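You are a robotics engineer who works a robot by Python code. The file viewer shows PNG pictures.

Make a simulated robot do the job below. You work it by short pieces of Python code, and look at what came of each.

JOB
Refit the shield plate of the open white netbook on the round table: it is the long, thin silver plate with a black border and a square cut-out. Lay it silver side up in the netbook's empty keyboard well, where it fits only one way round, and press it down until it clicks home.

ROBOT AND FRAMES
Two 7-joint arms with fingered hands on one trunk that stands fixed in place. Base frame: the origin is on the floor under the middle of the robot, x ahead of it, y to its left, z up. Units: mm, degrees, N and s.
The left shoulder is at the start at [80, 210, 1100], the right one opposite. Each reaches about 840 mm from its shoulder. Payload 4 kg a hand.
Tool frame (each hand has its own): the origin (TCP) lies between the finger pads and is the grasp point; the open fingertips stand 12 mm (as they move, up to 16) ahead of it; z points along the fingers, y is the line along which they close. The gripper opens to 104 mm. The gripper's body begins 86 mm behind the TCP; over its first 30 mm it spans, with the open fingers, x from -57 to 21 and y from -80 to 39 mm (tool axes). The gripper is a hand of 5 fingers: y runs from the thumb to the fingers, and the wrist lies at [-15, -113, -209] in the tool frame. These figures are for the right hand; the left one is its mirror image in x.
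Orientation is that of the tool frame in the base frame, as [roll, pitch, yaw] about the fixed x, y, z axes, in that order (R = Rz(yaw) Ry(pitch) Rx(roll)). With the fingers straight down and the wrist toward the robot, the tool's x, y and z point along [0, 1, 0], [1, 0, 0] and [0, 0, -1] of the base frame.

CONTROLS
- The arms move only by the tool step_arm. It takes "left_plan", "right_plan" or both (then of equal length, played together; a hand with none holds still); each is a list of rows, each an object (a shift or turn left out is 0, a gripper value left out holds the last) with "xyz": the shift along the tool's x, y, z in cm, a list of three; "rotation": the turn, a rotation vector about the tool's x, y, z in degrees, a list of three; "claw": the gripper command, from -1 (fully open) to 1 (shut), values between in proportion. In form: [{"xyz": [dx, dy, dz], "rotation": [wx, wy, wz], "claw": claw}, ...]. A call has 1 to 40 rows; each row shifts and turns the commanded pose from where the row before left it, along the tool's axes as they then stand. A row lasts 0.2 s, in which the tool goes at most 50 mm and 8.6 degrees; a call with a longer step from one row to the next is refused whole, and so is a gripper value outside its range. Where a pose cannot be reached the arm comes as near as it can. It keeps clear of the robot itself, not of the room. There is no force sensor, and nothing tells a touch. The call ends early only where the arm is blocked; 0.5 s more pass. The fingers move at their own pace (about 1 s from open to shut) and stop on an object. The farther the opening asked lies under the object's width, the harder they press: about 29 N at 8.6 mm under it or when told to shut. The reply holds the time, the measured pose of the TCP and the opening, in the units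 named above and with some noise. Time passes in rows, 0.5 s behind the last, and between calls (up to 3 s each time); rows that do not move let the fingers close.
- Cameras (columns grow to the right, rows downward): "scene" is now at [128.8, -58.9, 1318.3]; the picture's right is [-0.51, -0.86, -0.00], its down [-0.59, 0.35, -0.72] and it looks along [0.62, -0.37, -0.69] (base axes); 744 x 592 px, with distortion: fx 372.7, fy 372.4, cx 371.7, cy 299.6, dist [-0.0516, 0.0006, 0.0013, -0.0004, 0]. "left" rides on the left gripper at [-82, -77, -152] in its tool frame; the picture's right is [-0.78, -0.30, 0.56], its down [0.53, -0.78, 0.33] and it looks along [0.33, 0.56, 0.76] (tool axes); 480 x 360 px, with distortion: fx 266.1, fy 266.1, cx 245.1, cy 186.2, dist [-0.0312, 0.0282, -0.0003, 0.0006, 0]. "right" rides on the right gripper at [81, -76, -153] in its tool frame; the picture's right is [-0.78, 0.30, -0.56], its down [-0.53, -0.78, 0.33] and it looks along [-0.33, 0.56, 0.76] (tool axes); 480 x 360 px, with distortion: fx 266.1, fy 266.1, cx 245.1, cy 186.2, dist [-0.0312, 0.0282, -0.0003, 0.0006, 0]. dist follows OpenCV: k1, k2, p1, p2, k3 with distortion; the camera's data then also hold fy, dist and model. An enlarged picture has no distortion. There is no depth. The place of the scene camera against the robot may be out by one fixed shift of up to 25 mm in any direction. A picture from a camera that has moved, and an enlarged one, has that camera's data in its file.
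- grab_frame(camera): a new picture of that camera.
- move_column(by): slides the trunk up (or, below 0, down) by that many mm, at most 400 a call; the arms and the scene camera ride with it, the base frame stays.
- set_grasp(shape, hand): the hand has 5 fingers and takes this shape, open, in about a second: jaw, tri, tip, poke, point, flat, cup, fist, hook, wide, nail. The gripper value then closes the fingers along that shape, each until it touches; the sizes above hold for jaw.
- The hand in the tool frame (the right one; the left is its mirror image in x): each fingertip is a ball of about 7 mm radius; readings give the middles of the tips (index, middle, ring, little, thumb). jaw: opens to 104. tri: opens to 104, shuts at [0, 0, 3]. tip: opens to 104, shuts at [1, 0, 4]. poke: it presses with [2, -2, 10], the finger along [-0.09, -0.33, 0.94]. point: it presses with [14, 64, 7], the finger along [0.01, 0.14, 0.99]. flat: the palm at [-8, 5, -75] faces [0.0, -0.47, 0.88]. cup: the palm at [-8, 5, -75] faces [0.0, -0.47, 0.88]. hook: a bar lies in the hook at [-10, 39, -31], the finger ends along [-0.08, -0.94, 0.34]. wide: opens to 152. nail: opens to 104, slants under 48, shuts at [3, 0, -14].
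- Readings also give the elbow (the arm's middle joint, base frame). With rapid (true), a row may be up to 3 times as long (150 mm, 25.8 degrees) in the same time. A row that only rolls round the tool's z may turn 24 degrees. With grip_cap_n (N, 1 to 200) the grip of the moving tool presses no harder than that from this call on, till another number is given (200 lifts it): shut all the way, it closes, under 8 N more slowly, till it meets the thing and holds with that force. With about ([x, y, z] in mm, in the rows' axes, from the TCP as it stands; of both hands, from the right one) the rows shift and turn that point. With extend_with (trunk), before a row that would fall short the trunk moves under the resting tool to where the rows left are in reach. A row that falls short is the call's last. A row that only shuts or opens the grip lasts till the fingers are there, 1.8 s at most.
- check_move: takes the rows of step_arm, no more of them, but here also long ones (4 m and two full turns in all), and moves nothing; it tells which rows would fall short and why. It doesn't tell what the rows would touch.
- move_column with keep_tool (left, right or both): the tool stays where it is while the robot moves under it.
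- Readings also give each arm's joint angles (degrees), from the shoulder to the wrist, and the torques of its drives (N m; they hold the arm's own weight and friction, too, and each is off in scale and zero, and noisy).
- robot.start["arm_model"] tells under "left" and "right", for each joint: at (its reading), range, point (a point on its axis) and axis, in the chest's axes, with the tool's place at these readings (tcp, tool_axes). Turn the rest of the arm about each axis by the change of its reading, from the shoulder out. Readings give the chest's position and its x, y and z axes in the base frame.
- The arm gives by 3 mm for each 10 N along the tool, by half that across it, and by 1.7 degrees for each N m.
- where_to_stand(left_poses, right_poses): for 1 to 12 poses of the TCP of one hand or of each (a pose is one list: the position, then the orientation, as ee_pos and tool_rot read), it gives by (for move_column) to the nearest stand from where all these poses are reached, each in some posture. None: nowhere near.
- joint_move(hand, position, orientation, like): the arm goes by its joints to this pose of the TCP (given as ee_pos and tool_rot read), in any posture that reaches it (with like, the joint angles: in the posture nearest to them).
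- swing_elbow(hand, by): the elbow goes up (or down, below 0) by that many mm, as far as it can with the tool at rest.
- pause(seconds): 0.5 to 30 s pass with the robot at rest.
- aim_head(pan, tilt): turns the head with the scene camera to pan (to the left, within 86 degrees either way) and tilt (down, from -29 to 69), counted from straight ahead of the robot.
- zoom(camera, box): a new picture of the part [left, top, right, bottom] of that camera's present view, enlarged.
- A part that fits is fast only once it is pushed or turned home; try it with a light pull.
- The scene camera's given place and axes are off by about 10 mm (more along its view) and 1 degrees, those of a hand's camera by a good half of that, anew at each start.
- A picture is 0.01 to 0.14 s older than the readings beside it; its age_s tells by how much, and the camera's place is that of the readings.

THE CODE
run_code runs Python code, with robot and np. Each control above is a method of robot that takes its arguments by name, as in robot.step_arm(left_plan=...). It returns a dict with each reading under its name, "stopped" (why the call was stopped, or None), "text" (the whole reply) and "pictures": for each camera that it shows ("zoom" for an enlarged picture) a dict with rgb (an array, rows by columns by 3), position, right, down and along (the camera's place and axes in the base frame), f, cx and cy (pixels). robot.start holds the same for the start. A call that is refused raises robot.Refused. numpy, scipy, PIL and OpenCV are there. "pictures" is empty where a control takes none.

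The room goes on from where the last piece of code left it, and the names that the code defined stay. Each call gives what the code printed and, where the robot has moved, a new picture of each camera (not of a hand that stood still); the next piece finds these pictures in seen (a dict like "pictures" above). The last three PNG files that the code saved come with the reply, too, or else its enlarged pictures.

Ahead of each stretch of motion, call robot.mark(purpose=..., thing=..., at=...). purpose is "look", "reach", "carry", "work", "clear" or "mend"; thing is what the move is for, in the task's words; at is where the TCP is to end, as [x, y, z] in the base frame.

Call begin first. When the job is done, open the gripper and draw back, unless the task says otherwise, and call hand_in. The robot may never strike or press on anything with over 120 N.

Request:
begin()

```text
The code runs in /workdir/runs/start0.
time_s: 0.0
left_ee_pos: [476.9, -15.5, 957.7]
left_tool_rot: [-180.0, -0.2, 90.0]
left_finger_gap: 103.8
left_shape: jaw
left_fingertips: [[-6.3, 58.1, 2.9], [11.4, 60.3, 4.1], [27.7, 59.7, 0.1], [43.1, 57.0, -19.4], [0.2, -59.1, 1.7]]
left_joint angles: [-42.9, 51.5, 8.1, 99.6, -30.2, -115.2, 14.3]
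left_joint torques: [0.61, 12.22, -0.44, 2.85, -0.28, 0.8, -0.02]
left_elbow: [242.4, 57.1, 900.5]
right_ee_pos: [363.3, -430.5, 932.6]
right_tool_rot: [-179.9, 0.1, 90.0]
right_finger_gap: 103.6
right_shape: jaw
right_fingertips: [[5.9, 58.2, 2.6], [-10.9, 59.7, 4.1], [-29.0, 58.9, 0.1], [-42.5, 57.6, -18.8], [0.2, -58.9, 2.2]]
right_joint angles: [75.5, 44.8, -25.2, 114.4, 52.9, -115.3, -11.9]
right_joint torques: [-0.03, 7.2, 2.56, 2.79, 0.22, 0.95, -0.09]
right_elbow: [121.2, -406.0, 875.1]
trunk travel left (down, up): [-475.0, 365.0]
chest position: [1.9, -1.5, 1099.5]
chest axes: [[1.0, -0.0002, -0.002], [0.0002, 1.0, 0.0016], [0.002, -0.0016, 1.0]]
head pan, tilt: [-30.6, 43.5]
at 0 s; pictures: scene, right, left
```

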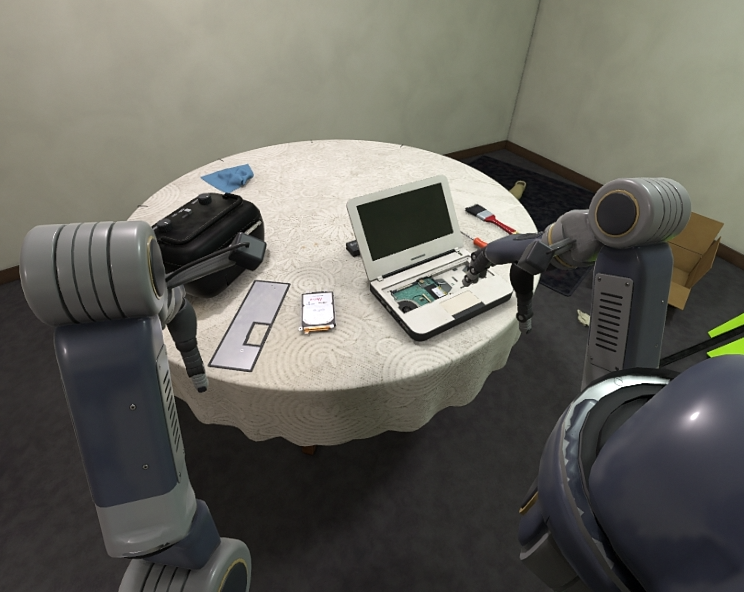

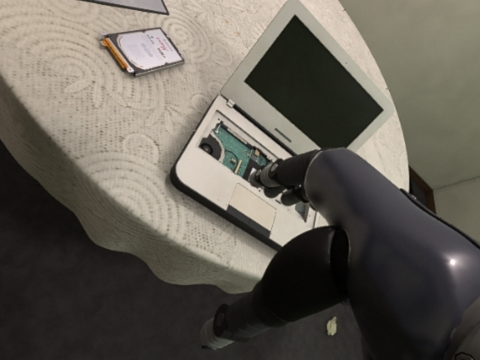

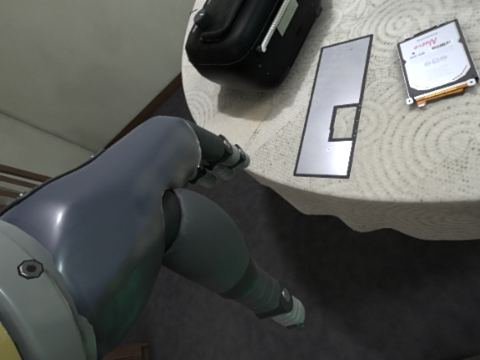

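```python
import json
print(robot.start.keys())
for k,v in robot.start.items():
    if k not in('pictures','text'): print(k, v)
for c,p in robot.start['pictures'].items():
    print(c,{k:(v if k!='rgb' else v.shape) for k,v in p.items()})
from PIL import Image
def save(p,name): Image.fromarray(np.asarray(p['rgb']).astype(np.uint8)).save(name)
z1=robot.zoom(camera='scene',box=[190,260,350,388])['pictures']['zoom']
z2=robot.zoom(camera='scene',box=[355,230,525,360])['pictures']['zoom']
z3=robot.zoom(camera='left',box=[250,20,420,190])['pictures']['zoom']
for z in (z1,z2,z3): print({k:(v if k!='rgb' else v.shape) for k,v in z.items()})
```

```text
dict_keys(['stopped', 'text', 'time_s', 'left_ee_pos', 'left_tool_rot', 'left_finger_gap', 'left_shape', 'left_fingertips', 'left_joint angles', 'left_joint torques', 'left_elbow', 'right_ee_pos', 'right_tool_rot', 'right_finger_gap', 'right_shape', 'right_fingertips', 'right_joint angles', 'right_joint torques', 'right_elbow', 'trunk travel left (down, up)', 'chest position', 'chest axes', 'head pan, tilt', 'pictures', 'arm_model'])
stopped None
time_s 0.0
left_ee_pos [476.9, -15.5, 957.7]
left_tool_rot [-180.0, -0.2, 90.0]
left_finger_gap 103.8
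left_shape jaw
left_fingertips [[-6.3, 58.1, 2.9], [11.4, 60.3, 4.1], [27.7, 59.7, 0.1], [43.1, 57.0, -19.4], [0.2, -59.1, 1.7]]
left_joint angles [-42.9, 51.5, 8.1, 99.6, -30.2, -115.2, 14.3]
left_joint torques [0.61, 12.22, -0.44, 2.85, -0.28, 0.8, -0.02]
left_elbow [242.4, 57.1, 900.5]
right_ee_pos [363.3, -430.5, 932.6]
right_tool_rot [-179.9, 0.1, 90.0]
right_finger_gap 103.6
right_shape jaw
right_fingertips [[5.9, 58.2, 2.6], [-10.9, 59.7, 4.1], [-29.0, 58.9, 0.1], [-42.5, 57.6, -18.8], [0.2, -58.9, 2.2]]
right_joint angles [75.5, 44.8, -25.2, 114.4, 52.9, -115.3, -11.9]
right_joint torques [-0.03, 7.2, 2.56, 2.79, 0.22, 0.95, -0.09]
right_elbow [121.2, -406.0, 875.1]
trunk travel left (down, up) [-475.0, 365.0]
chest position [1.9, -1.5, 1099.5]
chest axes [[1.0, -0.0002, -0.002], [0.0002, 1.0, 0.0016], [0.002, -0.0016, 1.0]]
head pan, tilt [-30.6, 43.5]
arm_model {'left': {'at': [-42.91, 51.51, 8.05, 99.6, -30.17, -115.17, 14.33], 'range': [[-107.0, 107.0], [-66.0, 124.0], [-147.0, 147.0], [2.0, 147.0], [-164.0, 164.0], [-115.0, 115.0], [-172.0, 172.0]], 'point': [[77.6, 211.9, 69.9], [77.8, 211.7, -0.1], [129.5, 163.7, -55.9], [239.2, 57.9, -201.7], [268.5, 48.1, -108.6], [358.6, 2.8, 68.7], [400.9, 2.6, 12.9]], 'axis': [[-0.002, 0.0016, 1.0], [-0.6809, -0.7324, -0.0002], [-0.5745, 0.5339, 0.6203], [-0.6106, -0.7843, 0.1096], [-0.4417, 0.2223, -0.8692], [-0.1974, -0.9691, -0.1476], [-0.6042, 0.0017, 0.7968]], 'slides': [False, False, False, False, False, False, False], 'tcp': [472.7, -12.7, -140.2], 'tool_axes': [[0.0002, 1.0, -0.002], [1.0, -0.0002, 0.003], [0.003, -0.002, -1.0]]}, 'right': {'at': [75.53, 44.82, -25.19, 114.44, 52.94, -115.32, -11.95], 'range': [[-107.0, 107.0], [-66.0, 124.0], [-147.0, 147.0], [2.0, 147.0], [-164.0, 164.0], [-115.0, 115.0], [-172.0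, 172.0]], 'point': [[77.6, -208.1, 70.6], [77.8, -208.3, 0.6], [93.8, -269.8, -63.1], [119.6, -403.1, -224.6], [154.5, -404.1, -133.0], [245.6, -441.9, 45.6], [287.9, -442.1, -10.2]], 'axis': [[0.002, -0.0016, -1.0], [-0.9683, -0.2498, -0.0016], [0.1775, -0.6836, -0.7079], [-0.8014, -0.518, 0.2992], [0.4465, -0.1853, 0.8754], [-0.1654, -0.9786, -0.1227], [0.6039, -0.0022, -0.7971]], 'slides': [False, False, False, False, False, False, False], 'tcp': [359.6, -427.5, -163.3], 'tool_axes': [[0.0004, 1.0, -0.0024], [1.0, -0.0004, 0.0026], [0.0026, -0.0024, -1.0]]}}
scene {'position': array([ 128.8,  -58.9, 1318.3]), 'right': array([-5.086e-01, -8.610e-01, -3.000e-04]), 'down': array([-0.5937,  0.351 , -0.7241]), 'along': array([ 0.6236, -0.368 , -0.6897]), 'f': 372.7, 'cx': 371.7, 'cy': 299.6, 'fy': 372.4, 'dist': array([-0.0516,  0.0006,  0.0013, -0.0004,  0.    ]), 'model': 'radial', 'age_s': 0.015, 'rgb': (592, 744, 3)}
right {'position': array([ 287.6, -349.3, 1087.5]), 'right': array([ 0.2969, -0.7774,  0.5544]), 'down': array([-0.7787, -0.5332, -0.3306]), 'along': array([ 0.5527, -0.3337, -0.7637]), 'f': 266.1, 'cx': 245.1, 'cy': 186.2, 'fy': 266.1, 'dist': array([-0.0312,  0.0282, -0.0003,  0.0006,  0.    ]), 'model': 'radial', 'age_s': 0.036, 'rgb': (360, 480, 3)}
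left {'position': array([ 399.1,  -96.9, 1110.3]), 'right': array([-0.2962, -0.775 , -0.5583]), 'down': array([-0.7768,  0.5356, -0.3314]), 'along': array([ 0.5558,  0.3355, -0.7606]), 'f': 266.1, 'cx': 245.1, 'cy': 186.2, 'fy': 266.1, 'dist': array([-0.0312,  0.0282, -0.0003,  0.0006,  0.    ]), 'model': 'radial', 'age_s': 0.041, 'rgb': (360, 480, 3)}
{'position': array([ 128.8,  -58.9, 1318.3]), 'right': array([-5.086e-01, -8.610e-01, -3.000e-04]), 'down': array([-0.5937,  0.351 , -0.7241]), 'along': array([ 0.6236, -0.368 , -0.6897]), 'f': 1693.3, 'cx': 839.9, 'cy': 182.8, 'age_s': 0.015, 'rgb': (590, 744, 3)}
{'position': array([ 128.8,  -58.9, 1318.3]), 'right': array([-5.086e-01, -8.610e-01, -3.000e-04]), 'down': array([-0.5937,  0.351 , -0.7241]), 'along': array([ 0.6236, -0.368 , -0.6897]), 'f': 1613.3, 'cx': 72.2, 'cy': 315.7, 'age_s': 0.015, 'rgb': (590, 744, 3)}
{'position': array([ 399.1,  -96.9, 1110.3]), 'right': array([-0.2962, -0.775 , -0.5583]), 'down': array([-0.7768,  0.5356, -0.3314]), 'along': array([ 0.5558,  0.3355, -0.7606]), 'f': 556.5, 'cx': 50.5, 'cy': 350.2, 'age_s': 0.041, 'rgb': (358, 480, 3)}
at 0 s; pictures: 002_zoom.png, 003_zoom.png, 004_zoom.png
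```

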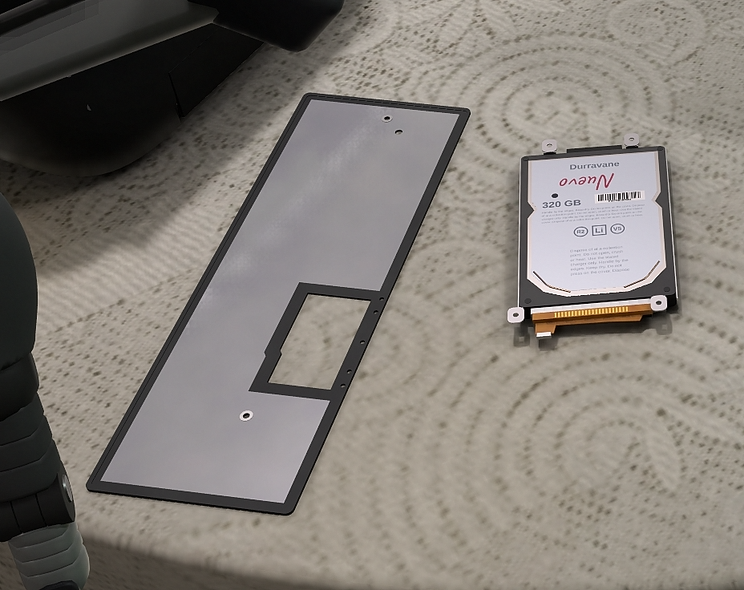

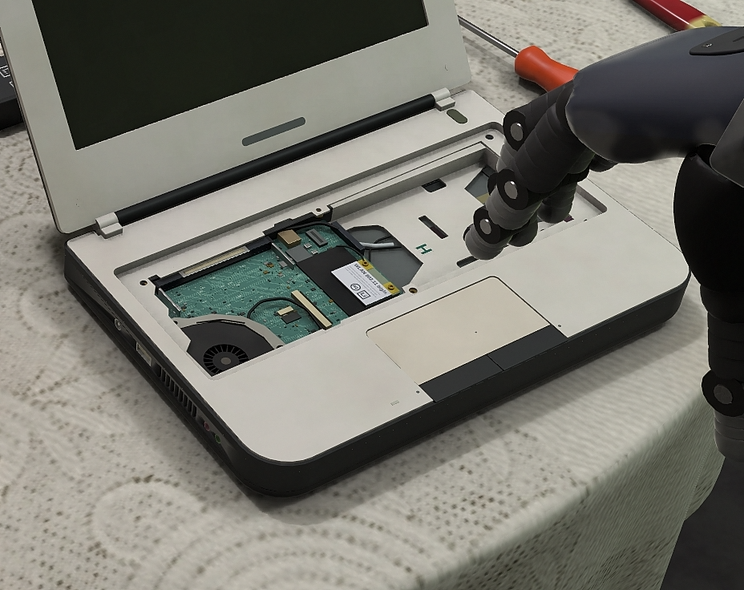

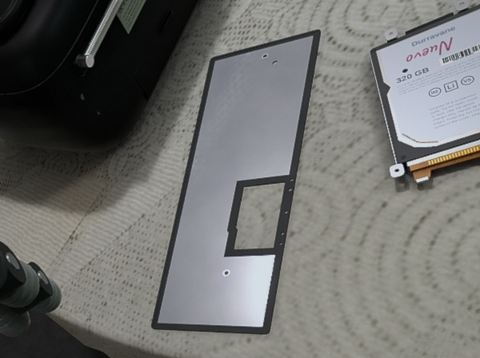

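```python
z4=robot.zoom(camera='scene',box=[372,255,452,319])['pictures']['zoom']
z5=robot.zoom(camera='scene',box=[430,245,510,309])['pictures']['zoom']
z6=robot.zoom(camera='right',box=[170,85,330,245])['pictures']['zoom']
```

```text
at 0 s; pictures: 005_zoom.png, 006_zoom.png, 007_zoom.png
```

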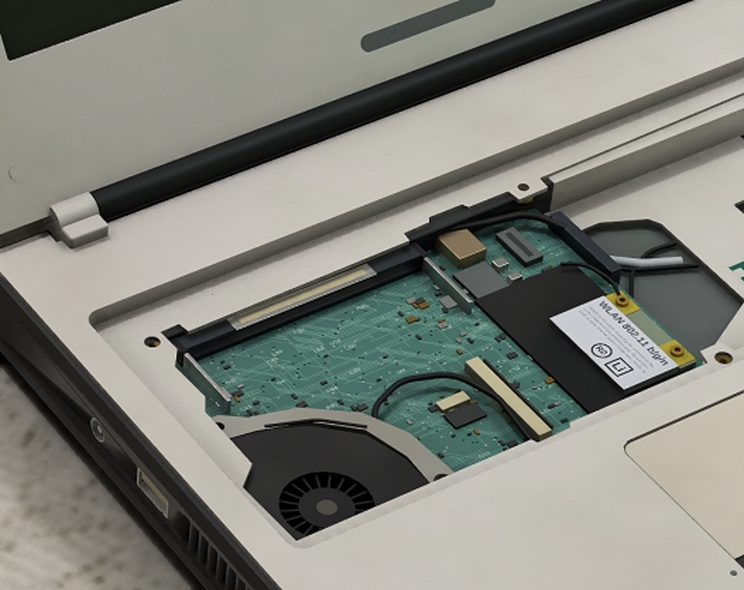

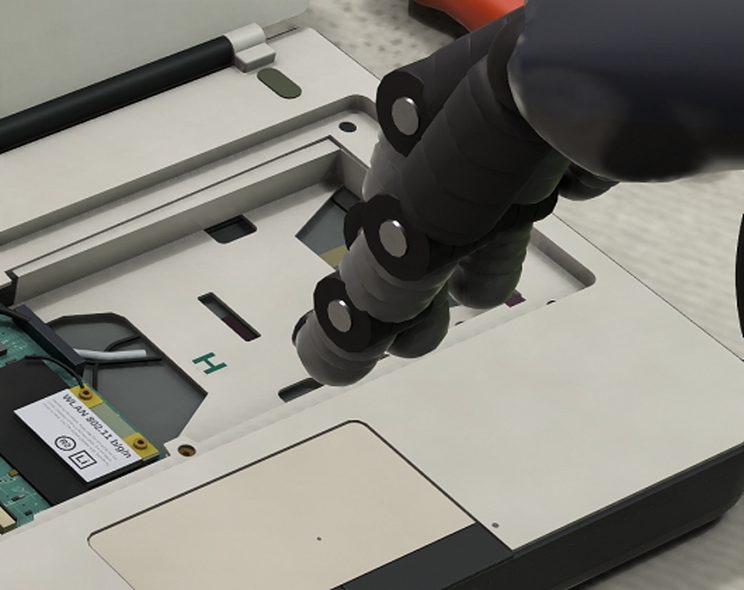

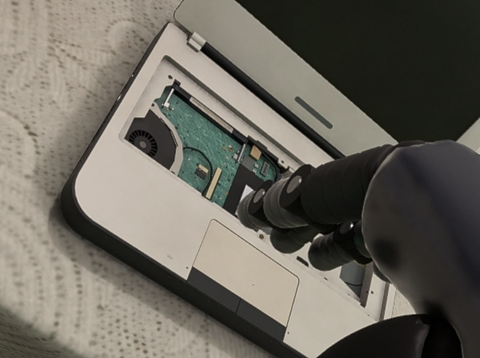

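```python
import cv2
from scipy.spatial.transform import Rotation as Rot
from scipy.optimize import least_squares
np.set_printoptions(precision=2,suppress=True,linewidth=150)
def camR(p): 
    M=np.array([p['right'],p['down'],p['along']],float).T
    U,S,Vt=np.linalg.svd(M); return U@Vt
def undist(p,uv):
    uv=np.array(uv,float).reshape(-1,1,2)
    K=np.array([[p['f'],0,p['cx']],[0,p.get('fy',p['f']),p['cy']],[0,0,1]])
    d=np.array(p.get('dist',np.zeros(5)),float)
    return cv2.undistortPoints(uv,K,d).reshape(-1,2)
def ray(p,uv):
    n=undist(p,uv)[0]; d=camR(p)@np.array([n[0],n[1],1.]); return np.array(p['position'],float),d/np.linalg.norm(d)
def onz(p,uv,z):
    o,d=ray(p,uv); return o+d*(z-o[2])/d[2]
def tri(obs):
    A=np.zeros((3,3));b=np.zeros(3);rs=[ray(p,uv) for p,uv in obs]
    for o,d in rs:
        M=np.eye(3)-np.outer(d,d);A+=M;b+=M@o
    X=np.linalg.solve(A,b)
    return X,[round(float(np.linalg.norm(np.cross(X-o,d))),1) for o,d in rs]
def proj(p,X):
    X=np.array(X,float).reshape(-1,3)
    Xc=(X-np.array(p['position']))@camR(p)
    K=np.array([[p['f'],0,p['cx']],[0,p.get('fy',p['f']),p['cy']],[0,0,1]])
    d=np.array(p.get('dist',np.zeros(5)),float)
    return cv2.projectPoints(Xc.reshape(-1,1,3),np.zeros(3),np.zeros(3),K,d)[0].reshape(-1,2)
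pl=[((305,93),(210,57)),((471,109),(321,29)),((293,515),(268,334)),((85,490),(151,328)),((246,415),(226,272)),((387,118),(265,56))]
for a,b in pl: print('plate',tri([(z1,a),(z3,b)]))
print('hdd',tri([(z1,(516,315)),(z3,(397,171))]))
for a,b in [((152,342),(171,76)),((325,507),(143,142)),((722,358),(261,236)),((88,318),(163,54)),((298,548),(120,138)),((524,187),(283,167))]:
    print('well',tri([(z4,a),(z6,b)]))
z7=robot.zoom(camera='scene',box=[200,310,280,374])['pictures']['zoom']
z8=robot.zoom(camera='scene',box=[228,270,308,334])['pictures']['zoom']
z9=robot.zoom(camera='left',box=[280,95,380,185])['pictures']['zoom']
```

```text
plate (array([ 453.85, -106.03, 1061.32]), [2.5, 2.5])
plate (array([ 614.24, -184.24,  899.04]), [0.8, 0.8])
plate (array([553.84, -81.78, 789.51]), [9.6, 9.6])
plate (array([624.81, -14.91, 761.56]), [11.1, 11.1])
plate (array([603.08, -81.02, 796.2 ]), [10.5, 10.5])
plate (array([ 572.12, -145.79,  945.46]), [2.2, 2.2])
hdd (array([ 561.8 , -176.38,  843.35]), [5.7, 5.7])
well (array([ 644.76, -409.77,  736.96]), [9.0, 9.0])
well (array([ 571.05, -413.41,  740.06]), [10.1, 10.1])
well (array([ 576.04, -541.44,  722.87]), [11.1, 11.1])
well (array([ 650.49, -394.42,  746.55]), [9.8, 9.8])
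well (array([ 556.77, -396.05,  747.54]), [10.5, 10.5])
well (array([ 677.67, -554.73,  699.72]), [10.7, 10.7])
at 0 s; pictures: 008_zoom.png, 009_zoom.png, 010_zoom.png
```

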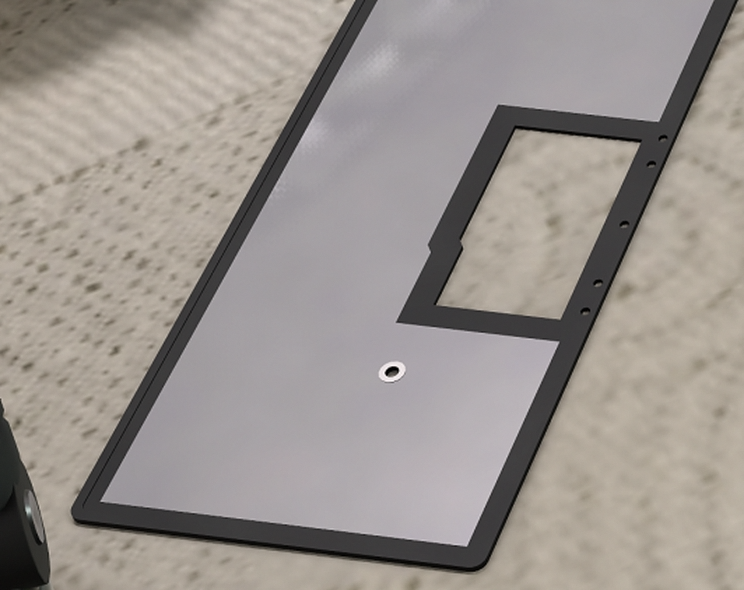

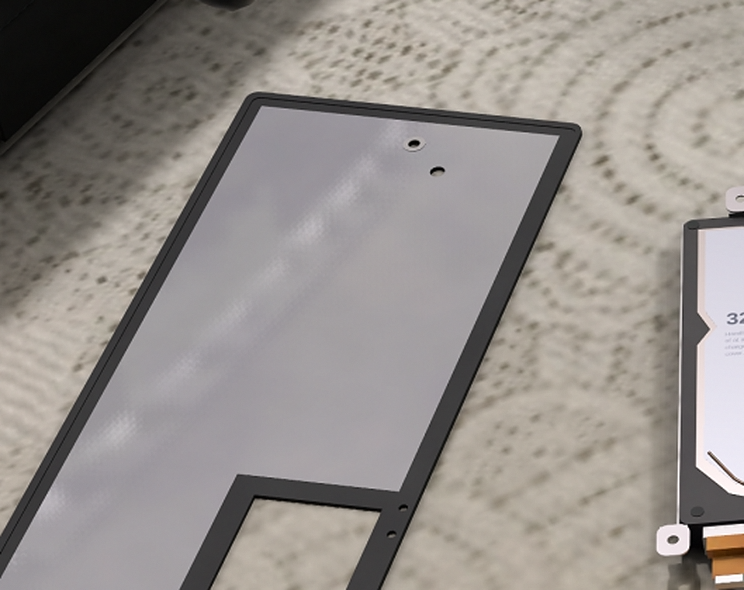

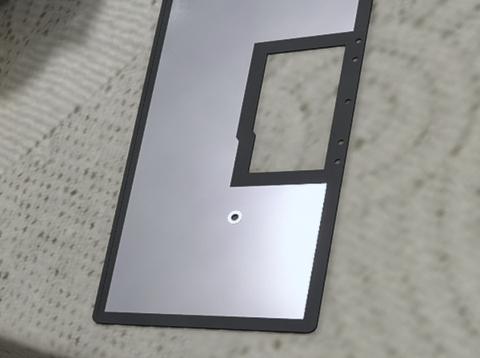

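```python
zr=robot.zoom(camera='right',box=[80,0,200,90])['pictures']['zoom']
zl=robot.zoom(camera='left',box=[360,15,480,115])['pictures']['zoom']
zs=robot.zoom(camera='scene',box=[280,280,360,344])['pictures']['zoom']
```

```text
at 0 s; pictures: 011_zoom.png, 012_zoom.png, 013_zoom.png
```

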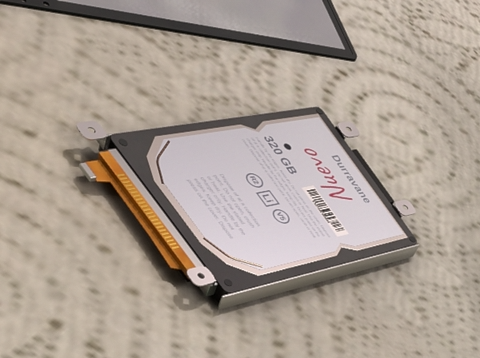

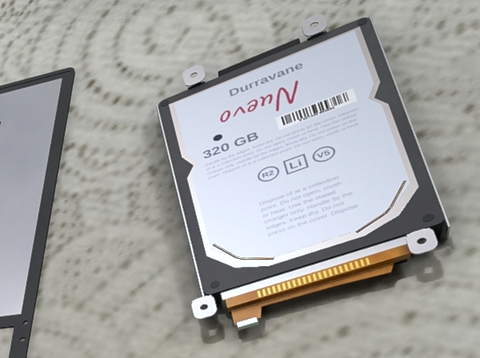

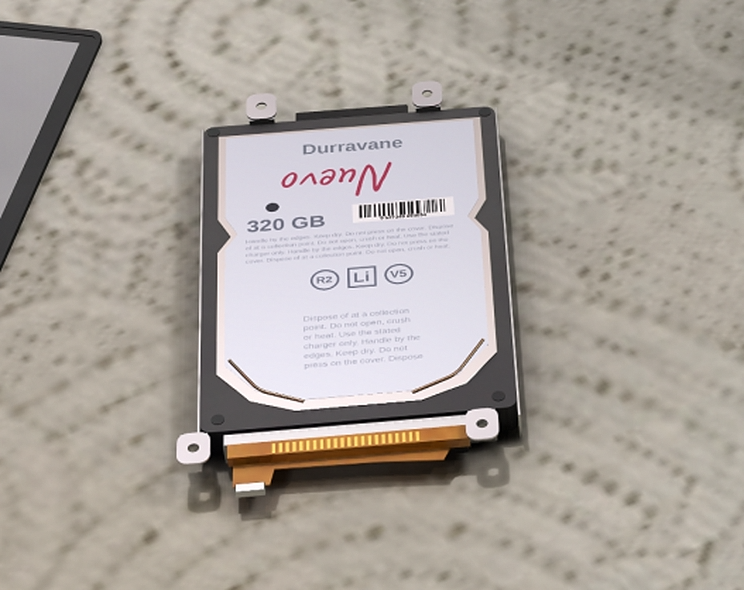

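```python
H=[((193,448),(204,306),(91,130)),((482,424),(421,241),(200,276)),((261,106),(193,75),(349,130)),((427,93),(314,25),(406,207)),((272,207),(217,137),(287,146)),((102,33),(74,69),(356,59))]
for s,l,r in H:
    X,e=tri([(zl,l),(zr,r)]); print(X,e, proj(zs,X), s, tri([(zs,s),(zr,r)]))
```

```text
[ 606.4  -203.77  766.74] [6.0, 6.0] [[296.39 484.72]] (193, 448) (array([ 632.75, -191.42,  745.89]), [10.1, 10.1])
[ 582.36 -260.03  765.59] [6.0, 6.0] [[582.21 460.55]] (482, 424) (array([ 608.94, -251.1 ,  742.77]), [10.3, 10.3])
[ 699.71 -260.03  765.27] [6.3, 6.3] [[354.83 142.75]] (261, 106) (array([ 739.45, -251.42,  737.5 ]), [9.3, 9.3])
[ 684.01 -295.85  765.42] [6.0, 6.0] [[519.7 128.8]] (427, 93) (array([ 725.34, -290.15,  735.27]), [9.1, 9.1])
[ 667.56 -248.49  764.85] [6.2, 6.2] [[367.65 243.35]] (272, 207) (array([ 702.62, -238.99,  739.05]), [9.5, 9.5])
[ 751.56 -239.5   756.94] [6.3, 6.3] [[193.88  72.9 ]] (102, 33) (array([ 794.92, -229.64,  729.34]), [9.4, 9.4])
at 0 s; pictures: none, as the robot has not moved
```

```python
def corr(p,c):
    q=dict(p); R=camR(p); R2=R@Rot.from_rotvec(np.radians(c[3:6])).as_matrix()
    q['position']=np.array(p['position'])+R@np.array(c[:3]); q['right'],q['down'],q['along']=R2.T
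    return q
obs=[] # (cam, pic, uv, point id)
for i,(s,l,r) in enumerate(H):
    obs+= [('s',zs,s,f'h{i}'),('l',zl,l,f'h{i}'),('r',zr,r,f'h{i}')]
for i,(a,b) in enumerate([((392,371),(234,217)),((585,311),(337,161)),((662,138),(358,41)),((100,501),(105,312)),((468,546),(305,319)),((397,322),(231,186)),((499,104),(254,43))]):
    obs+=[('s',z7,a,f'p{i}'),('l',z9,b,f'p{i}')]
obs+=[('s',z8,(414,144),'p7'),('l',z3,(265,56),'p7'),('s',z8,(260,106),'p8'),('l',z3,(214,62),'p8')]
for i,(a,b) in enumerate([((152,342),(171,76)),((325,507),(143,142)),((722,358),(261,236)),((524,187),(283,167))]):
    obs+=[('s',z4,a,f'w{i}'),('r',z6,b,f'w{i}')]
obs+=[('s',z5,(495,525),'w4'),('r',z6,(289,333),'w4'),('s',z2,(417,392),'w5'),('r',z6,(188,267),'w5')]
ids=sorted(set(o[3] for o in obs))
X0={i:onz(*[(o[1],o[2]) for o in obs if o[3]==i][-1],760) for i in ids}
def res(x):
    C={'s':x[0:6],'l':x[6:12],'r':x[12:18]}; P=dict(zip(ids,x[19:].reshape(-1,3)))
    r=[]
    for c,p,uv,i in obs: r+=list((proj(corr(p,C[c]),P[i])[0]-uv)/1.0)
    r+=list(C['s'][:3]/16)+list(C['s'][3:]/0.7)
    for c in 'lr': r+=list(C[c][:3]/4)+list(C[c][3:]/0.4)
    for i in ids:
        if i[0]=='p' or i=='h5': r.append((P[i][2]-x[18])/0.3)
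    r.append((P['w4'][2]-P['w5'][2])/0.3)
    return np.array(r)
sol=least_squares(res,np.r_[np.zeros(18),755,np.concatenate([X0[i] for i in ids])])
x=sol.x; print(x[:18].reshape(3,6),x[18],sol.cost)
for i,p in zip(ids,x[19:].reshape(-1,3)): print(i,p)
cov=np.linalg.inv(sol.jac.T@sol.jac); print(np.sqrt(np.diag(cov))[:22])
C0={'s':x[0:6],'l':x[6:12],'r':x[12:18]}; ZP=x[18]
```

```text
[[13.45  3.04  2.31 -0.29  0.57 -0.27]
 [-0.1   3.02  0.07 -0.13  0.02  0.35]
 [ 2.28 -2.    0.9   0.39  0.4  -0.02]] 758.8135772340767 13.237951348738978
h0 [ 607.04 -203.6   767.29]
h1 [ 582.82 -259.92  766.44]
h2 [ 699.62 -259.97  766.58]
h3 [ 683.7  -295.63  766.91]
h4 [ 667.63 -248.47  765.94]
h5 [ 751.36 -239.62  758.8 ]
p0 [619.19 -88.19 758.81]
p1 [ 614.58 -127.67  758.79]
p2 [ 653.07 -158.37  758.82]
p3 [616.09 -28.71 758.84]
p4 [568.6  -88.32 758.85]
p5 [631.43 -93.05 758.79]
p6 [ 681.06 -130.68  758.81]
p7 [ 765.81 -201.86  758.82]
p8 [ 798.23 -173.93  758.81]
w0 [ 601.11 -402.97  777.04]
w1 [ 538.24 -408.3   775.03]
w2 [ 530.99 -514.97  775.86]
w3 [ 612.   -520.45  765.91]
w4 [ 474.77 -558.39  777.82]
w5 [ 475.12 -471.2   777.83]
[3.89 3.71 7.6  0.26 0.29 0.26 3.57 3.02 3.22 0.28 0.31 0.27 3.36 3.55 2.99 0.29 0.34 0.26 8.35 6.69 3.44 7.84]
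at 0 s; pictures: none, as the robot has not moved
```

```python
def ortho(p,origin,ang,z,xr,yr,s=4):
    # u axis heading ang (deg), v axis = u turned +90 (up in picture)
    u=np.array([np.cos(np.radians(ang)),np.sin(np.radians(ang)),0]); v=np.array([-u[1],u[0],0])
    a=np.arange(xr[0],xr[1],1/s); b=np.arange(yr[1],yr[0],-1/s)
    A,B=np.meshgrid(a,b)
    X=np.array([origin[0],origin[1],z])+A[...,None]*u+B[...,None]*v
    Xc=(X-np.array(p['position']))@camR(p)
    xn=Xc[...,0]/Xc[...,2]; yn=Xc[...,1]/Xc[...,2]
    d=p.get('dist',None)
    if d is not None:
        r2=xn*xn+yn*yn; k=1+d[0]*r2+d[1]*r2*r2+d[4]*r2**3
        xn,yn=xn*k+2*d[2]*xn*yn+d[3]*(r2+2*xn*xn), yn*k+d[2]*(r2+2*yn*yn)+2*d[3]*xn*yn
    mx=(p['f']*xn+p['cx']).astype(np.float32); my=(p.get('fy',p['f'])*yn+p['cy']).astype(np.float32)
    return cv2.remap(np.ascontiguousarray(p['rgb']).astype(np.uint8),mx,my,cv2.INTER_CUBIC)
def grid(im,xr,yr,s=4,step=10):
    im=im.copy()
    for a in range(int(np.ceil(xr[0]/step))*step,int(xr[1]),step):
        px=int((a-xr[0])*s); cv2.line(im,(px,0),(px,8),(255,255,0),1); 
        if a%(2*step)==0: cv2.putText(im,str(a),(px-8,20),0,0.35,(255,0,0),1)
    for b in range(int(np.ceil(yr[0]/step))*step,int(yr[1]),step):
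        py=int((yr[1]-b)*s); cv2.line(im,(0,py),(8,py),(255,255,0),1); cv2.putText(im,str(b),(10,py+4),0,0.35,(255,0,0),1)
    return im
S=lambda p:corr(p,C0['s'])
cs=[onz(S(z7),(70,523),ZP),onz(S(z7),(486,573),ZP),onz(S(z8),(584,124),ZP),onz(S(z8),(252,91),ZP)]
print(cs,[np.linalg.norm(cs[i]-cs[(i+1)%4]) for i in range(4)])
d=cs[3]-cs[0]+cs[2]-cs[1]; angP=np.degrees(np.arctan2(d[1],d[0])); cP=np.mean(cs,0); print(angP,cP)
ws=[onz(S(z4),(84,316),778),onz(S(z4),(297,551),778),onz(S(z5),(600,282),778),onz(S(z5),(366,91),778)]
print(ws,[np.linalg.norm(ws[i]-ws[(i+1)%4]) for i in range(4)])
d=ws[3]-ws[0]+ws[2]-ws[1]; angW=np.degrees(np.arctan2(d[1],d[0])); cW=np.mean(ws,0); print(angW,cW)
xr=(-150,150);yr=(-60,60)
a=grid(ortho(S(z1),cP,angP,ZP,xr,yr),xr,yr); b=grid(ortho(S(z2),cW,angW,774,xr,yr),xr,yr)
Image.fromarray(np.vstack([a,b])).save('o.png')
```

```text
[array([613.78, -22.3 , 758.81]), array([560.72, -89.35, 758.81]), array([ 751.93, -240.3 ,  758.81]), array([ 804.7 , -174.03,  758.81])] [np.float64(85.50344551711083), np.float64(243.6096144689102), np.float64(84.70759380922456), np.float64(243.86882188810202)]
-38.38208501785362 [ 682.78 -131.5   758.81]
[array([ 615.63, -393.41,  778.  ]), array([ 527.83, -393.47,  778.  ]), array([ 525.62, -640.37,  778.  ]), array([ 613.45, -642.82,  778.  ])] [np.float64(87.79827746323774), np.float64(246.9029586337342), np.float64(87.8606896445827), np.float64(249.4154368906046)]
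-90.50595907775138 [ 570.63 -517.52  778.  ]
at 0 s; pictures: o.png
```

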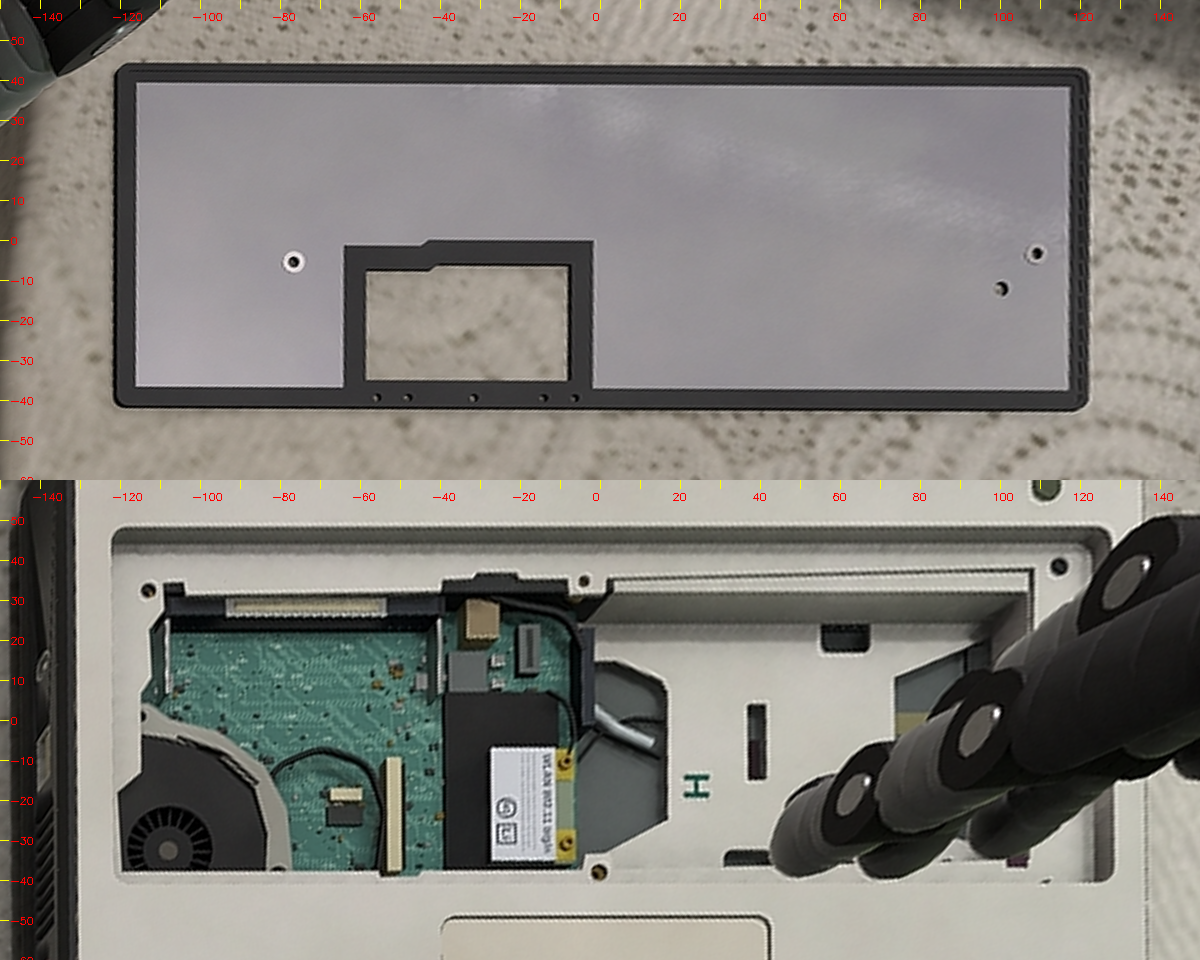

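```python
e1=robot.zoom(camera='scene',box=[225,345,265,377])['pictures']['zoom']
e2=robot.zoom(camera='left',box=[310,140,370,185])['pictures']['zoom']
e3=robot.zoom(camera='right',box=[100,0,175,40])['pictures']['zoom']
for e in (e1,e2,e3): print(e['f'])
def up(p,box,k,name):
    im=Image.fromarray(np.asarray(p['rgb']).astype(np.uint8)).crop(box); im=im.resize((im.width*k,im.height*k),Image.BICUBIC); im.save(name)
up(e1,(0,0,744,590),1,'a.png');up(e2,(0,0,480,358),2,'b.png');up(e3,(0,0,480,358),2,'c.png')
```

```text
5179.3
2108.8
1685.1
at 0 s; pictures: a.png, b.png, c.png
```

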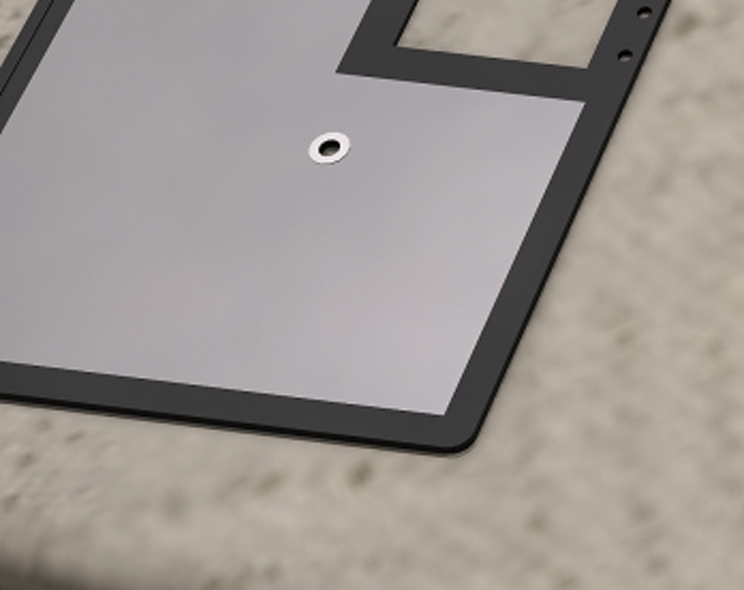

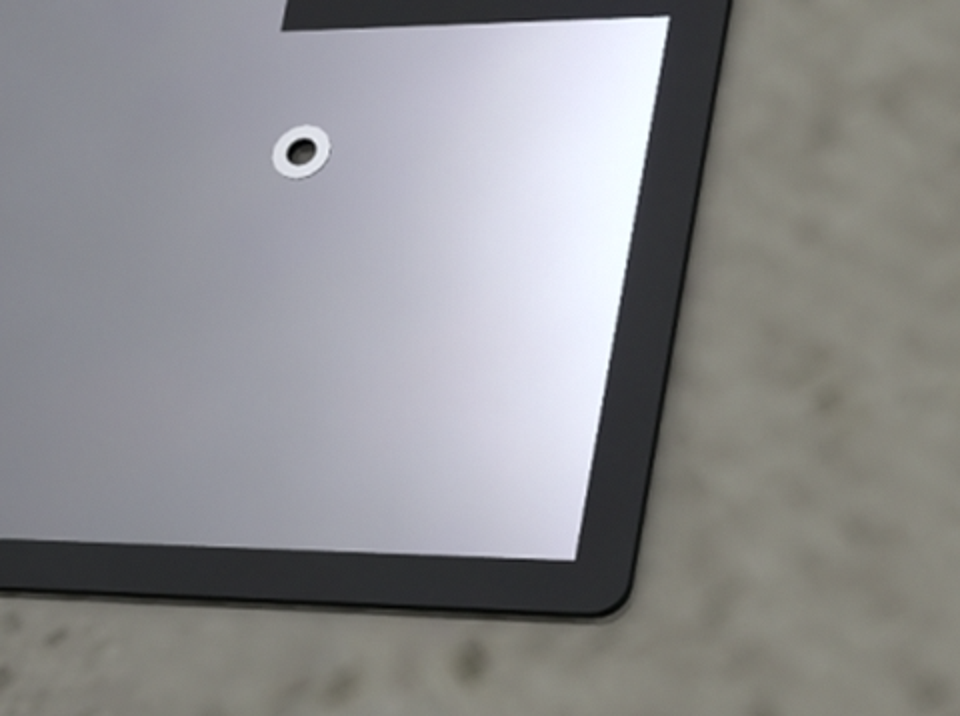

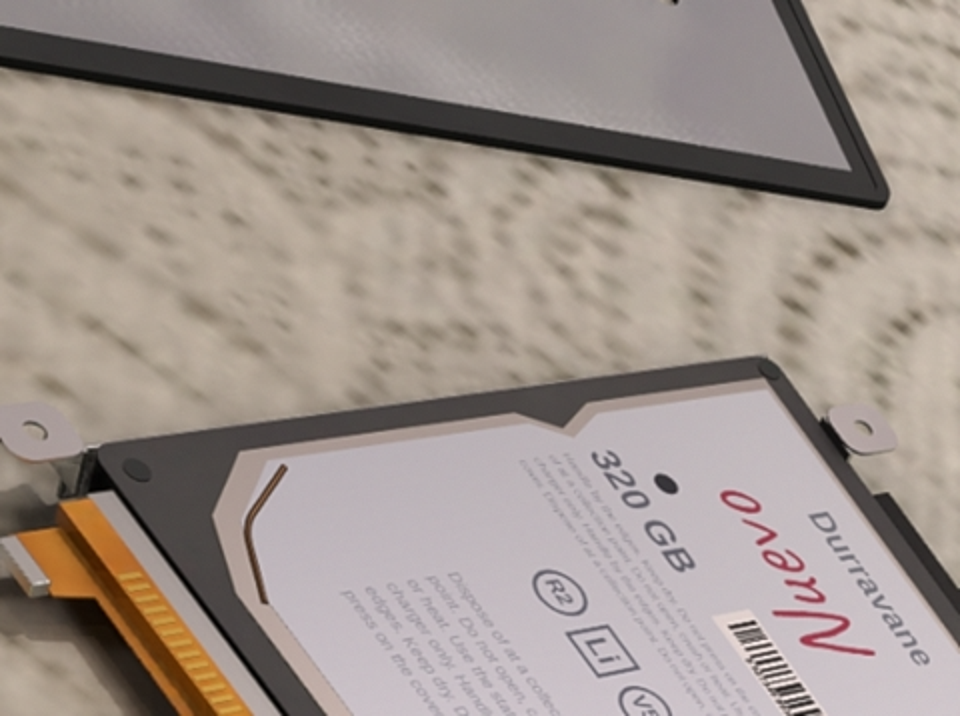

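```python
zt=robot.zoom(camera='scene',box=[140,180,400,400])['pictures']['zoom']
xr=(-220,220);yr=(-200,220)
a=grid(ortho(S(zt),cP,angP,757,xr,yr,2),xr,yr,2,20)
L=lambda p:corr(p,C0['l'])
b=grid(ortho(L(robot.start['pictures']['left']),cP,angP,757,xr,yr,2),xr,yr,2,20)
Image.fromarray(np.hstack([a,b])).save('o.png')
sc=robot.start['pictures']['scene']; rc=robot.start['pictures']['right']
Rr=lambda p:corr(p,C0['r'])
for s,r in [((356,206),(295,14)),((441,181),(384,109)),((372,260),(245,81))]:
    print(tri([(S(sc),s),(Rr(rc),r)]))
print(tri([(S(z4),(76,212)),(Rr(z6),(197,40))]))
```

```text
(array([ 735.7 , -402.7 ,  916.22]), [0.5, 0.5])
(array([ 737.67, -630.  ,  915.71]), [1.2, 1.2])
(array([ 670.78, -404.1 ,  815.18]), [0.3, 0.3])
(array([ 639.49, -405.71,  786.72]), [0.2, 0.2])
at 0 s; pictures: o.png
```

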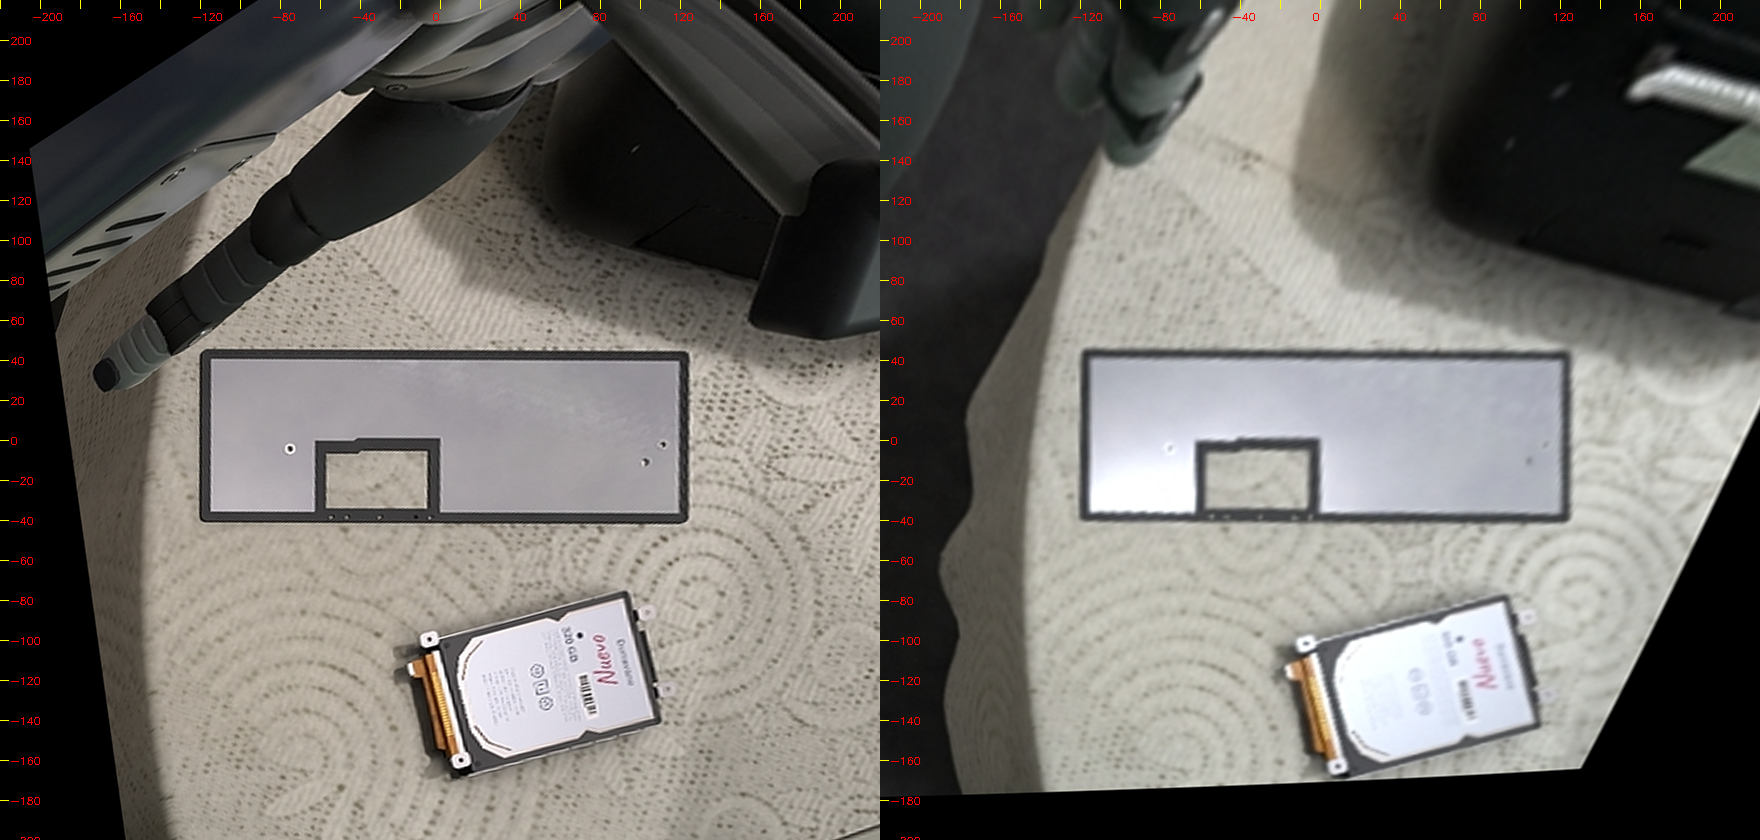

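```python
def Rm(rpy): return Rot.from_euler('xyz',rpy,degrees=True).as_matrix()
def hv(a): return np.array([np.cos(np.radians(a)),np.sin(np.radians(a)),0.])
def down(yaw): return Rm([180,0,yaw])
cmd={'p':np.array(robot.start['right_ee_pos'],float),'R':Rm(robot.start['right_tool_rot']),'c':-1.0}
def rows_from(poses,claws=None,start=None):
    p,R=(cmd['p'],cmd['R']) if start is None else start
    rows=[]
    for i,(q,Q) in enumerate(poses):
        r={'xyz':[float(v) for v in R.T@(q-p)/10],'rotation':[float(v) for v in np.degrees(Rot.from_matrix(R.T@Q).as_rotvec())]}
        if claws is not None: r['claw']=float(claws[i])
        rows.append(r); p,R=q,Q
    return rows
def ease(n):
    t=np.arange(1,n+1)/n; return 0.5*t+0.5*(3*t*t-2*t**3)
def line(p1,R1,n,start=None,via=None):
    p0,R0=(cmd['p'],cmd['R']) if start is None else start
    w=Rot.from_matrix(R0.T@R1).as_rotvec(); p1=np.array(p1,float)
    out=[]
    for s in ease(n):
        q=p0+(p1-p0)*s if via is None else (1-s)**2*p0+2*s*(1-s)*np.array(via)+s*s*p1
        out.append((q,R0@Rot.from_rotvec(w*s).as_matrix()))
    return out
LOG=[]
def show(r):
    for k in ('stopped','time_s','right_ee_pos','right_tool_rot','right_finger_gap','right_fingertips','right_joint angles','right_joint torques','right_elbow','chest position'): print(k,r.get(k))
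def go(poses,claws=None,**kw):
    r=robot.step_arm(right_plan=rows_from(poses,claws),**kw)
    cmd['p'],cmd['R']=poses[-1]
    if claws is not None: cmd['c']=claws[-1]
    LOG.append(r); show(r); print('cmd',cmd['p'],Rot.from_matrix(cmd['R']).as_euler('xyz',degrees=True)); return r
gP=cP+hv(angP)*(-19)+hv(angP+90)*18.5
gW=cW+hv(angW)*(-19)+hv(angW+90)*18.5
print(gP,gW)
print(robot.where_to_stand(right_poses=[[*gP[:2],765,180,0,angP+180],[*gP[:2],860,180,0,angP+180],[*gW[:2],785,180,0,angW+180],[*gW[:2],860,180,0,angW+180]])['text'])
ps=line([*gP[:2],860],down(angP+180),14); ps+=line([*gP[:2],760],down(angP+180),4,ps[-1]); ps+=line([*gP[:2],850],down(angP+180),4,ps[-1]); ps+=line([*gW[:2],850],down(angW+180),14,ps[-1]); ps+=line([*gW[:2],775],down(angW+180),3,ps[-1])
print(robot.check_move(right_plan=rows_from(ps))['text'])
```

```text
[ 679.38 -105.2   758.81] [ 589.3  -498.68  778.  ]
by: -100.0
every row is in reach
right fingertips at the last pose, as now bent (base frame): [[647.0, -492.0, 774.0], [648.0, -509.0, 773.0], [647.0, -526.0, 777.0], [645.0, -541.0, 796.0], [530.0, -497.0, 775.0]]
at 0 s; pictures: scene
```

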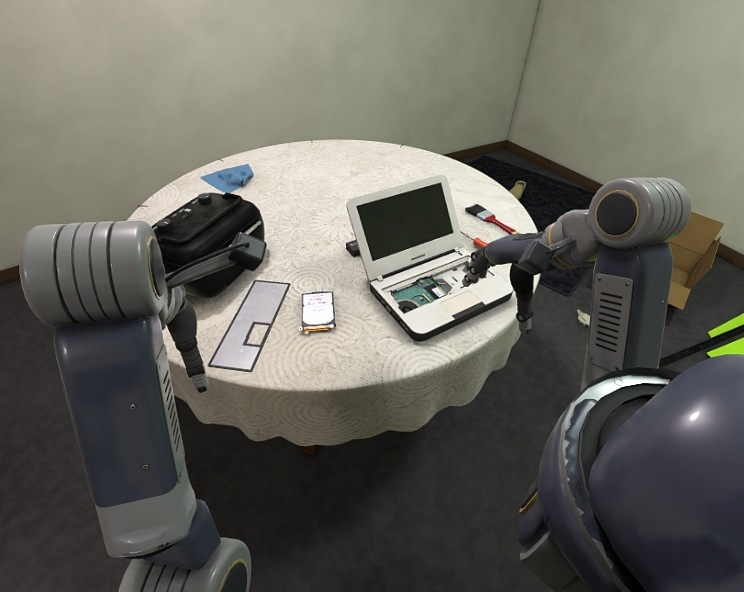

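```python
robot.mark(purpose='reach',thing='shield plate',at=[float(gP[0]),float(gP[1]),760.])
r=robot.set_grasp(shape='nail',hand='right'); show(r)
ps=line([545,-250,900],down(120),8)
r=go(ps,np.linspace(-0.9,-0.12,8))
V1={k:v for k,v in r['pictures'].items()}; print(V1.keys())
```

```text
stopped None
time_s 0.9
right_ee_pos [363.4, -430.9, 932.8]
right_tool_rot [-179.9, 0.0, 89.9]
right_finger_gap 103.3
right_fingertips [[0.4, 57.4, 3.8], [-9.7, -4.7, -41.9], [-24.7, -8.5, -49.9], [-36.1, -10.5, -55.2], [0.2, -58.9, 2.2]]
right_joint angles [75.5, 44.9, -25.1, 114.3, 53.0, -115.4, -12.0]
right_joint torques [-0.15, 7.1, 2.5, 2.85, 0.17, 0.93, -0.11]
right_elbow [121.3, -405.7, 876.7]
chest position [1.9, -1.5, 1099.5]
stopped None
time_s 3.8
right_ee_pos [545.2, -249.8, 903.3]
right_tool_rot [179.9, -0.3, 119.8]
right_finger_gap 58.3
right_fingertips [[0.8, 36.8, -5.8], [-8.9, -4.1, -47.2], [-25.4, -7.0, -54.5], [-36.2, -7.9, -62.5], [0.2, -36.4, -7.3]]
right_joint angles [48.4, 57.4, -47.6, 92.1, 57.9, -89.5, -9.9]
right_joint torques [0.31, 8.19, 4.07, 4.28, 0.19, 0.81, -0.01]
right_elbow [230.8, -402.2, 928.5]
chest position [3.1, -1.9, 1100.2]
cmd [ 545. -250.  900.] [180.   0. 120.]
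dict_keys([])
at 4 s; pictures: scene, right
```

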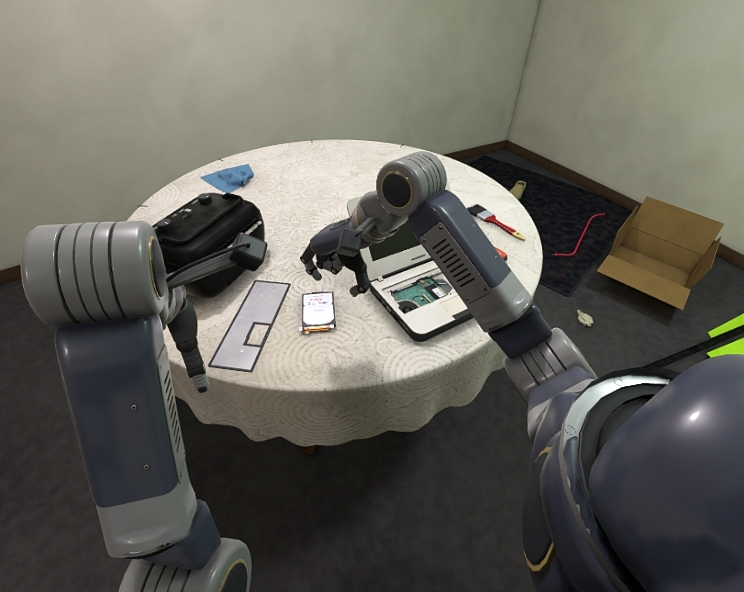

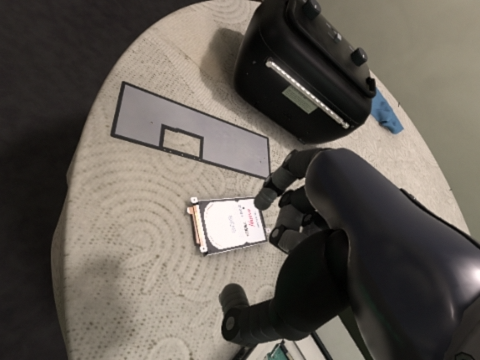

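```python
V1=dict(seen); R1=r
f1=robot.zoom(camera='scene',box=[295,235,385,305])['pictures']['zoom']
f2=robot.zoom(camera='right',box=[180,150,340,350])['pictures']['zoom']
f3=robot.zoom(camera='right',box=[100,70,290,260])['pictures']['zoom']
up(f1,(0,0,744,590),1,'a.png');up(f2,(0,0,480,358),2,'b.png');up(f3,(0,0,480,358),2,'c.png')
print(V1['right']['position'],V1['scene']['position'])
```

```text
[ 438.6 -217.2 1058.2] [ 129.5  -58.5 1318.8]
at 4 s; pictures: a.png, b.png, c.png
```

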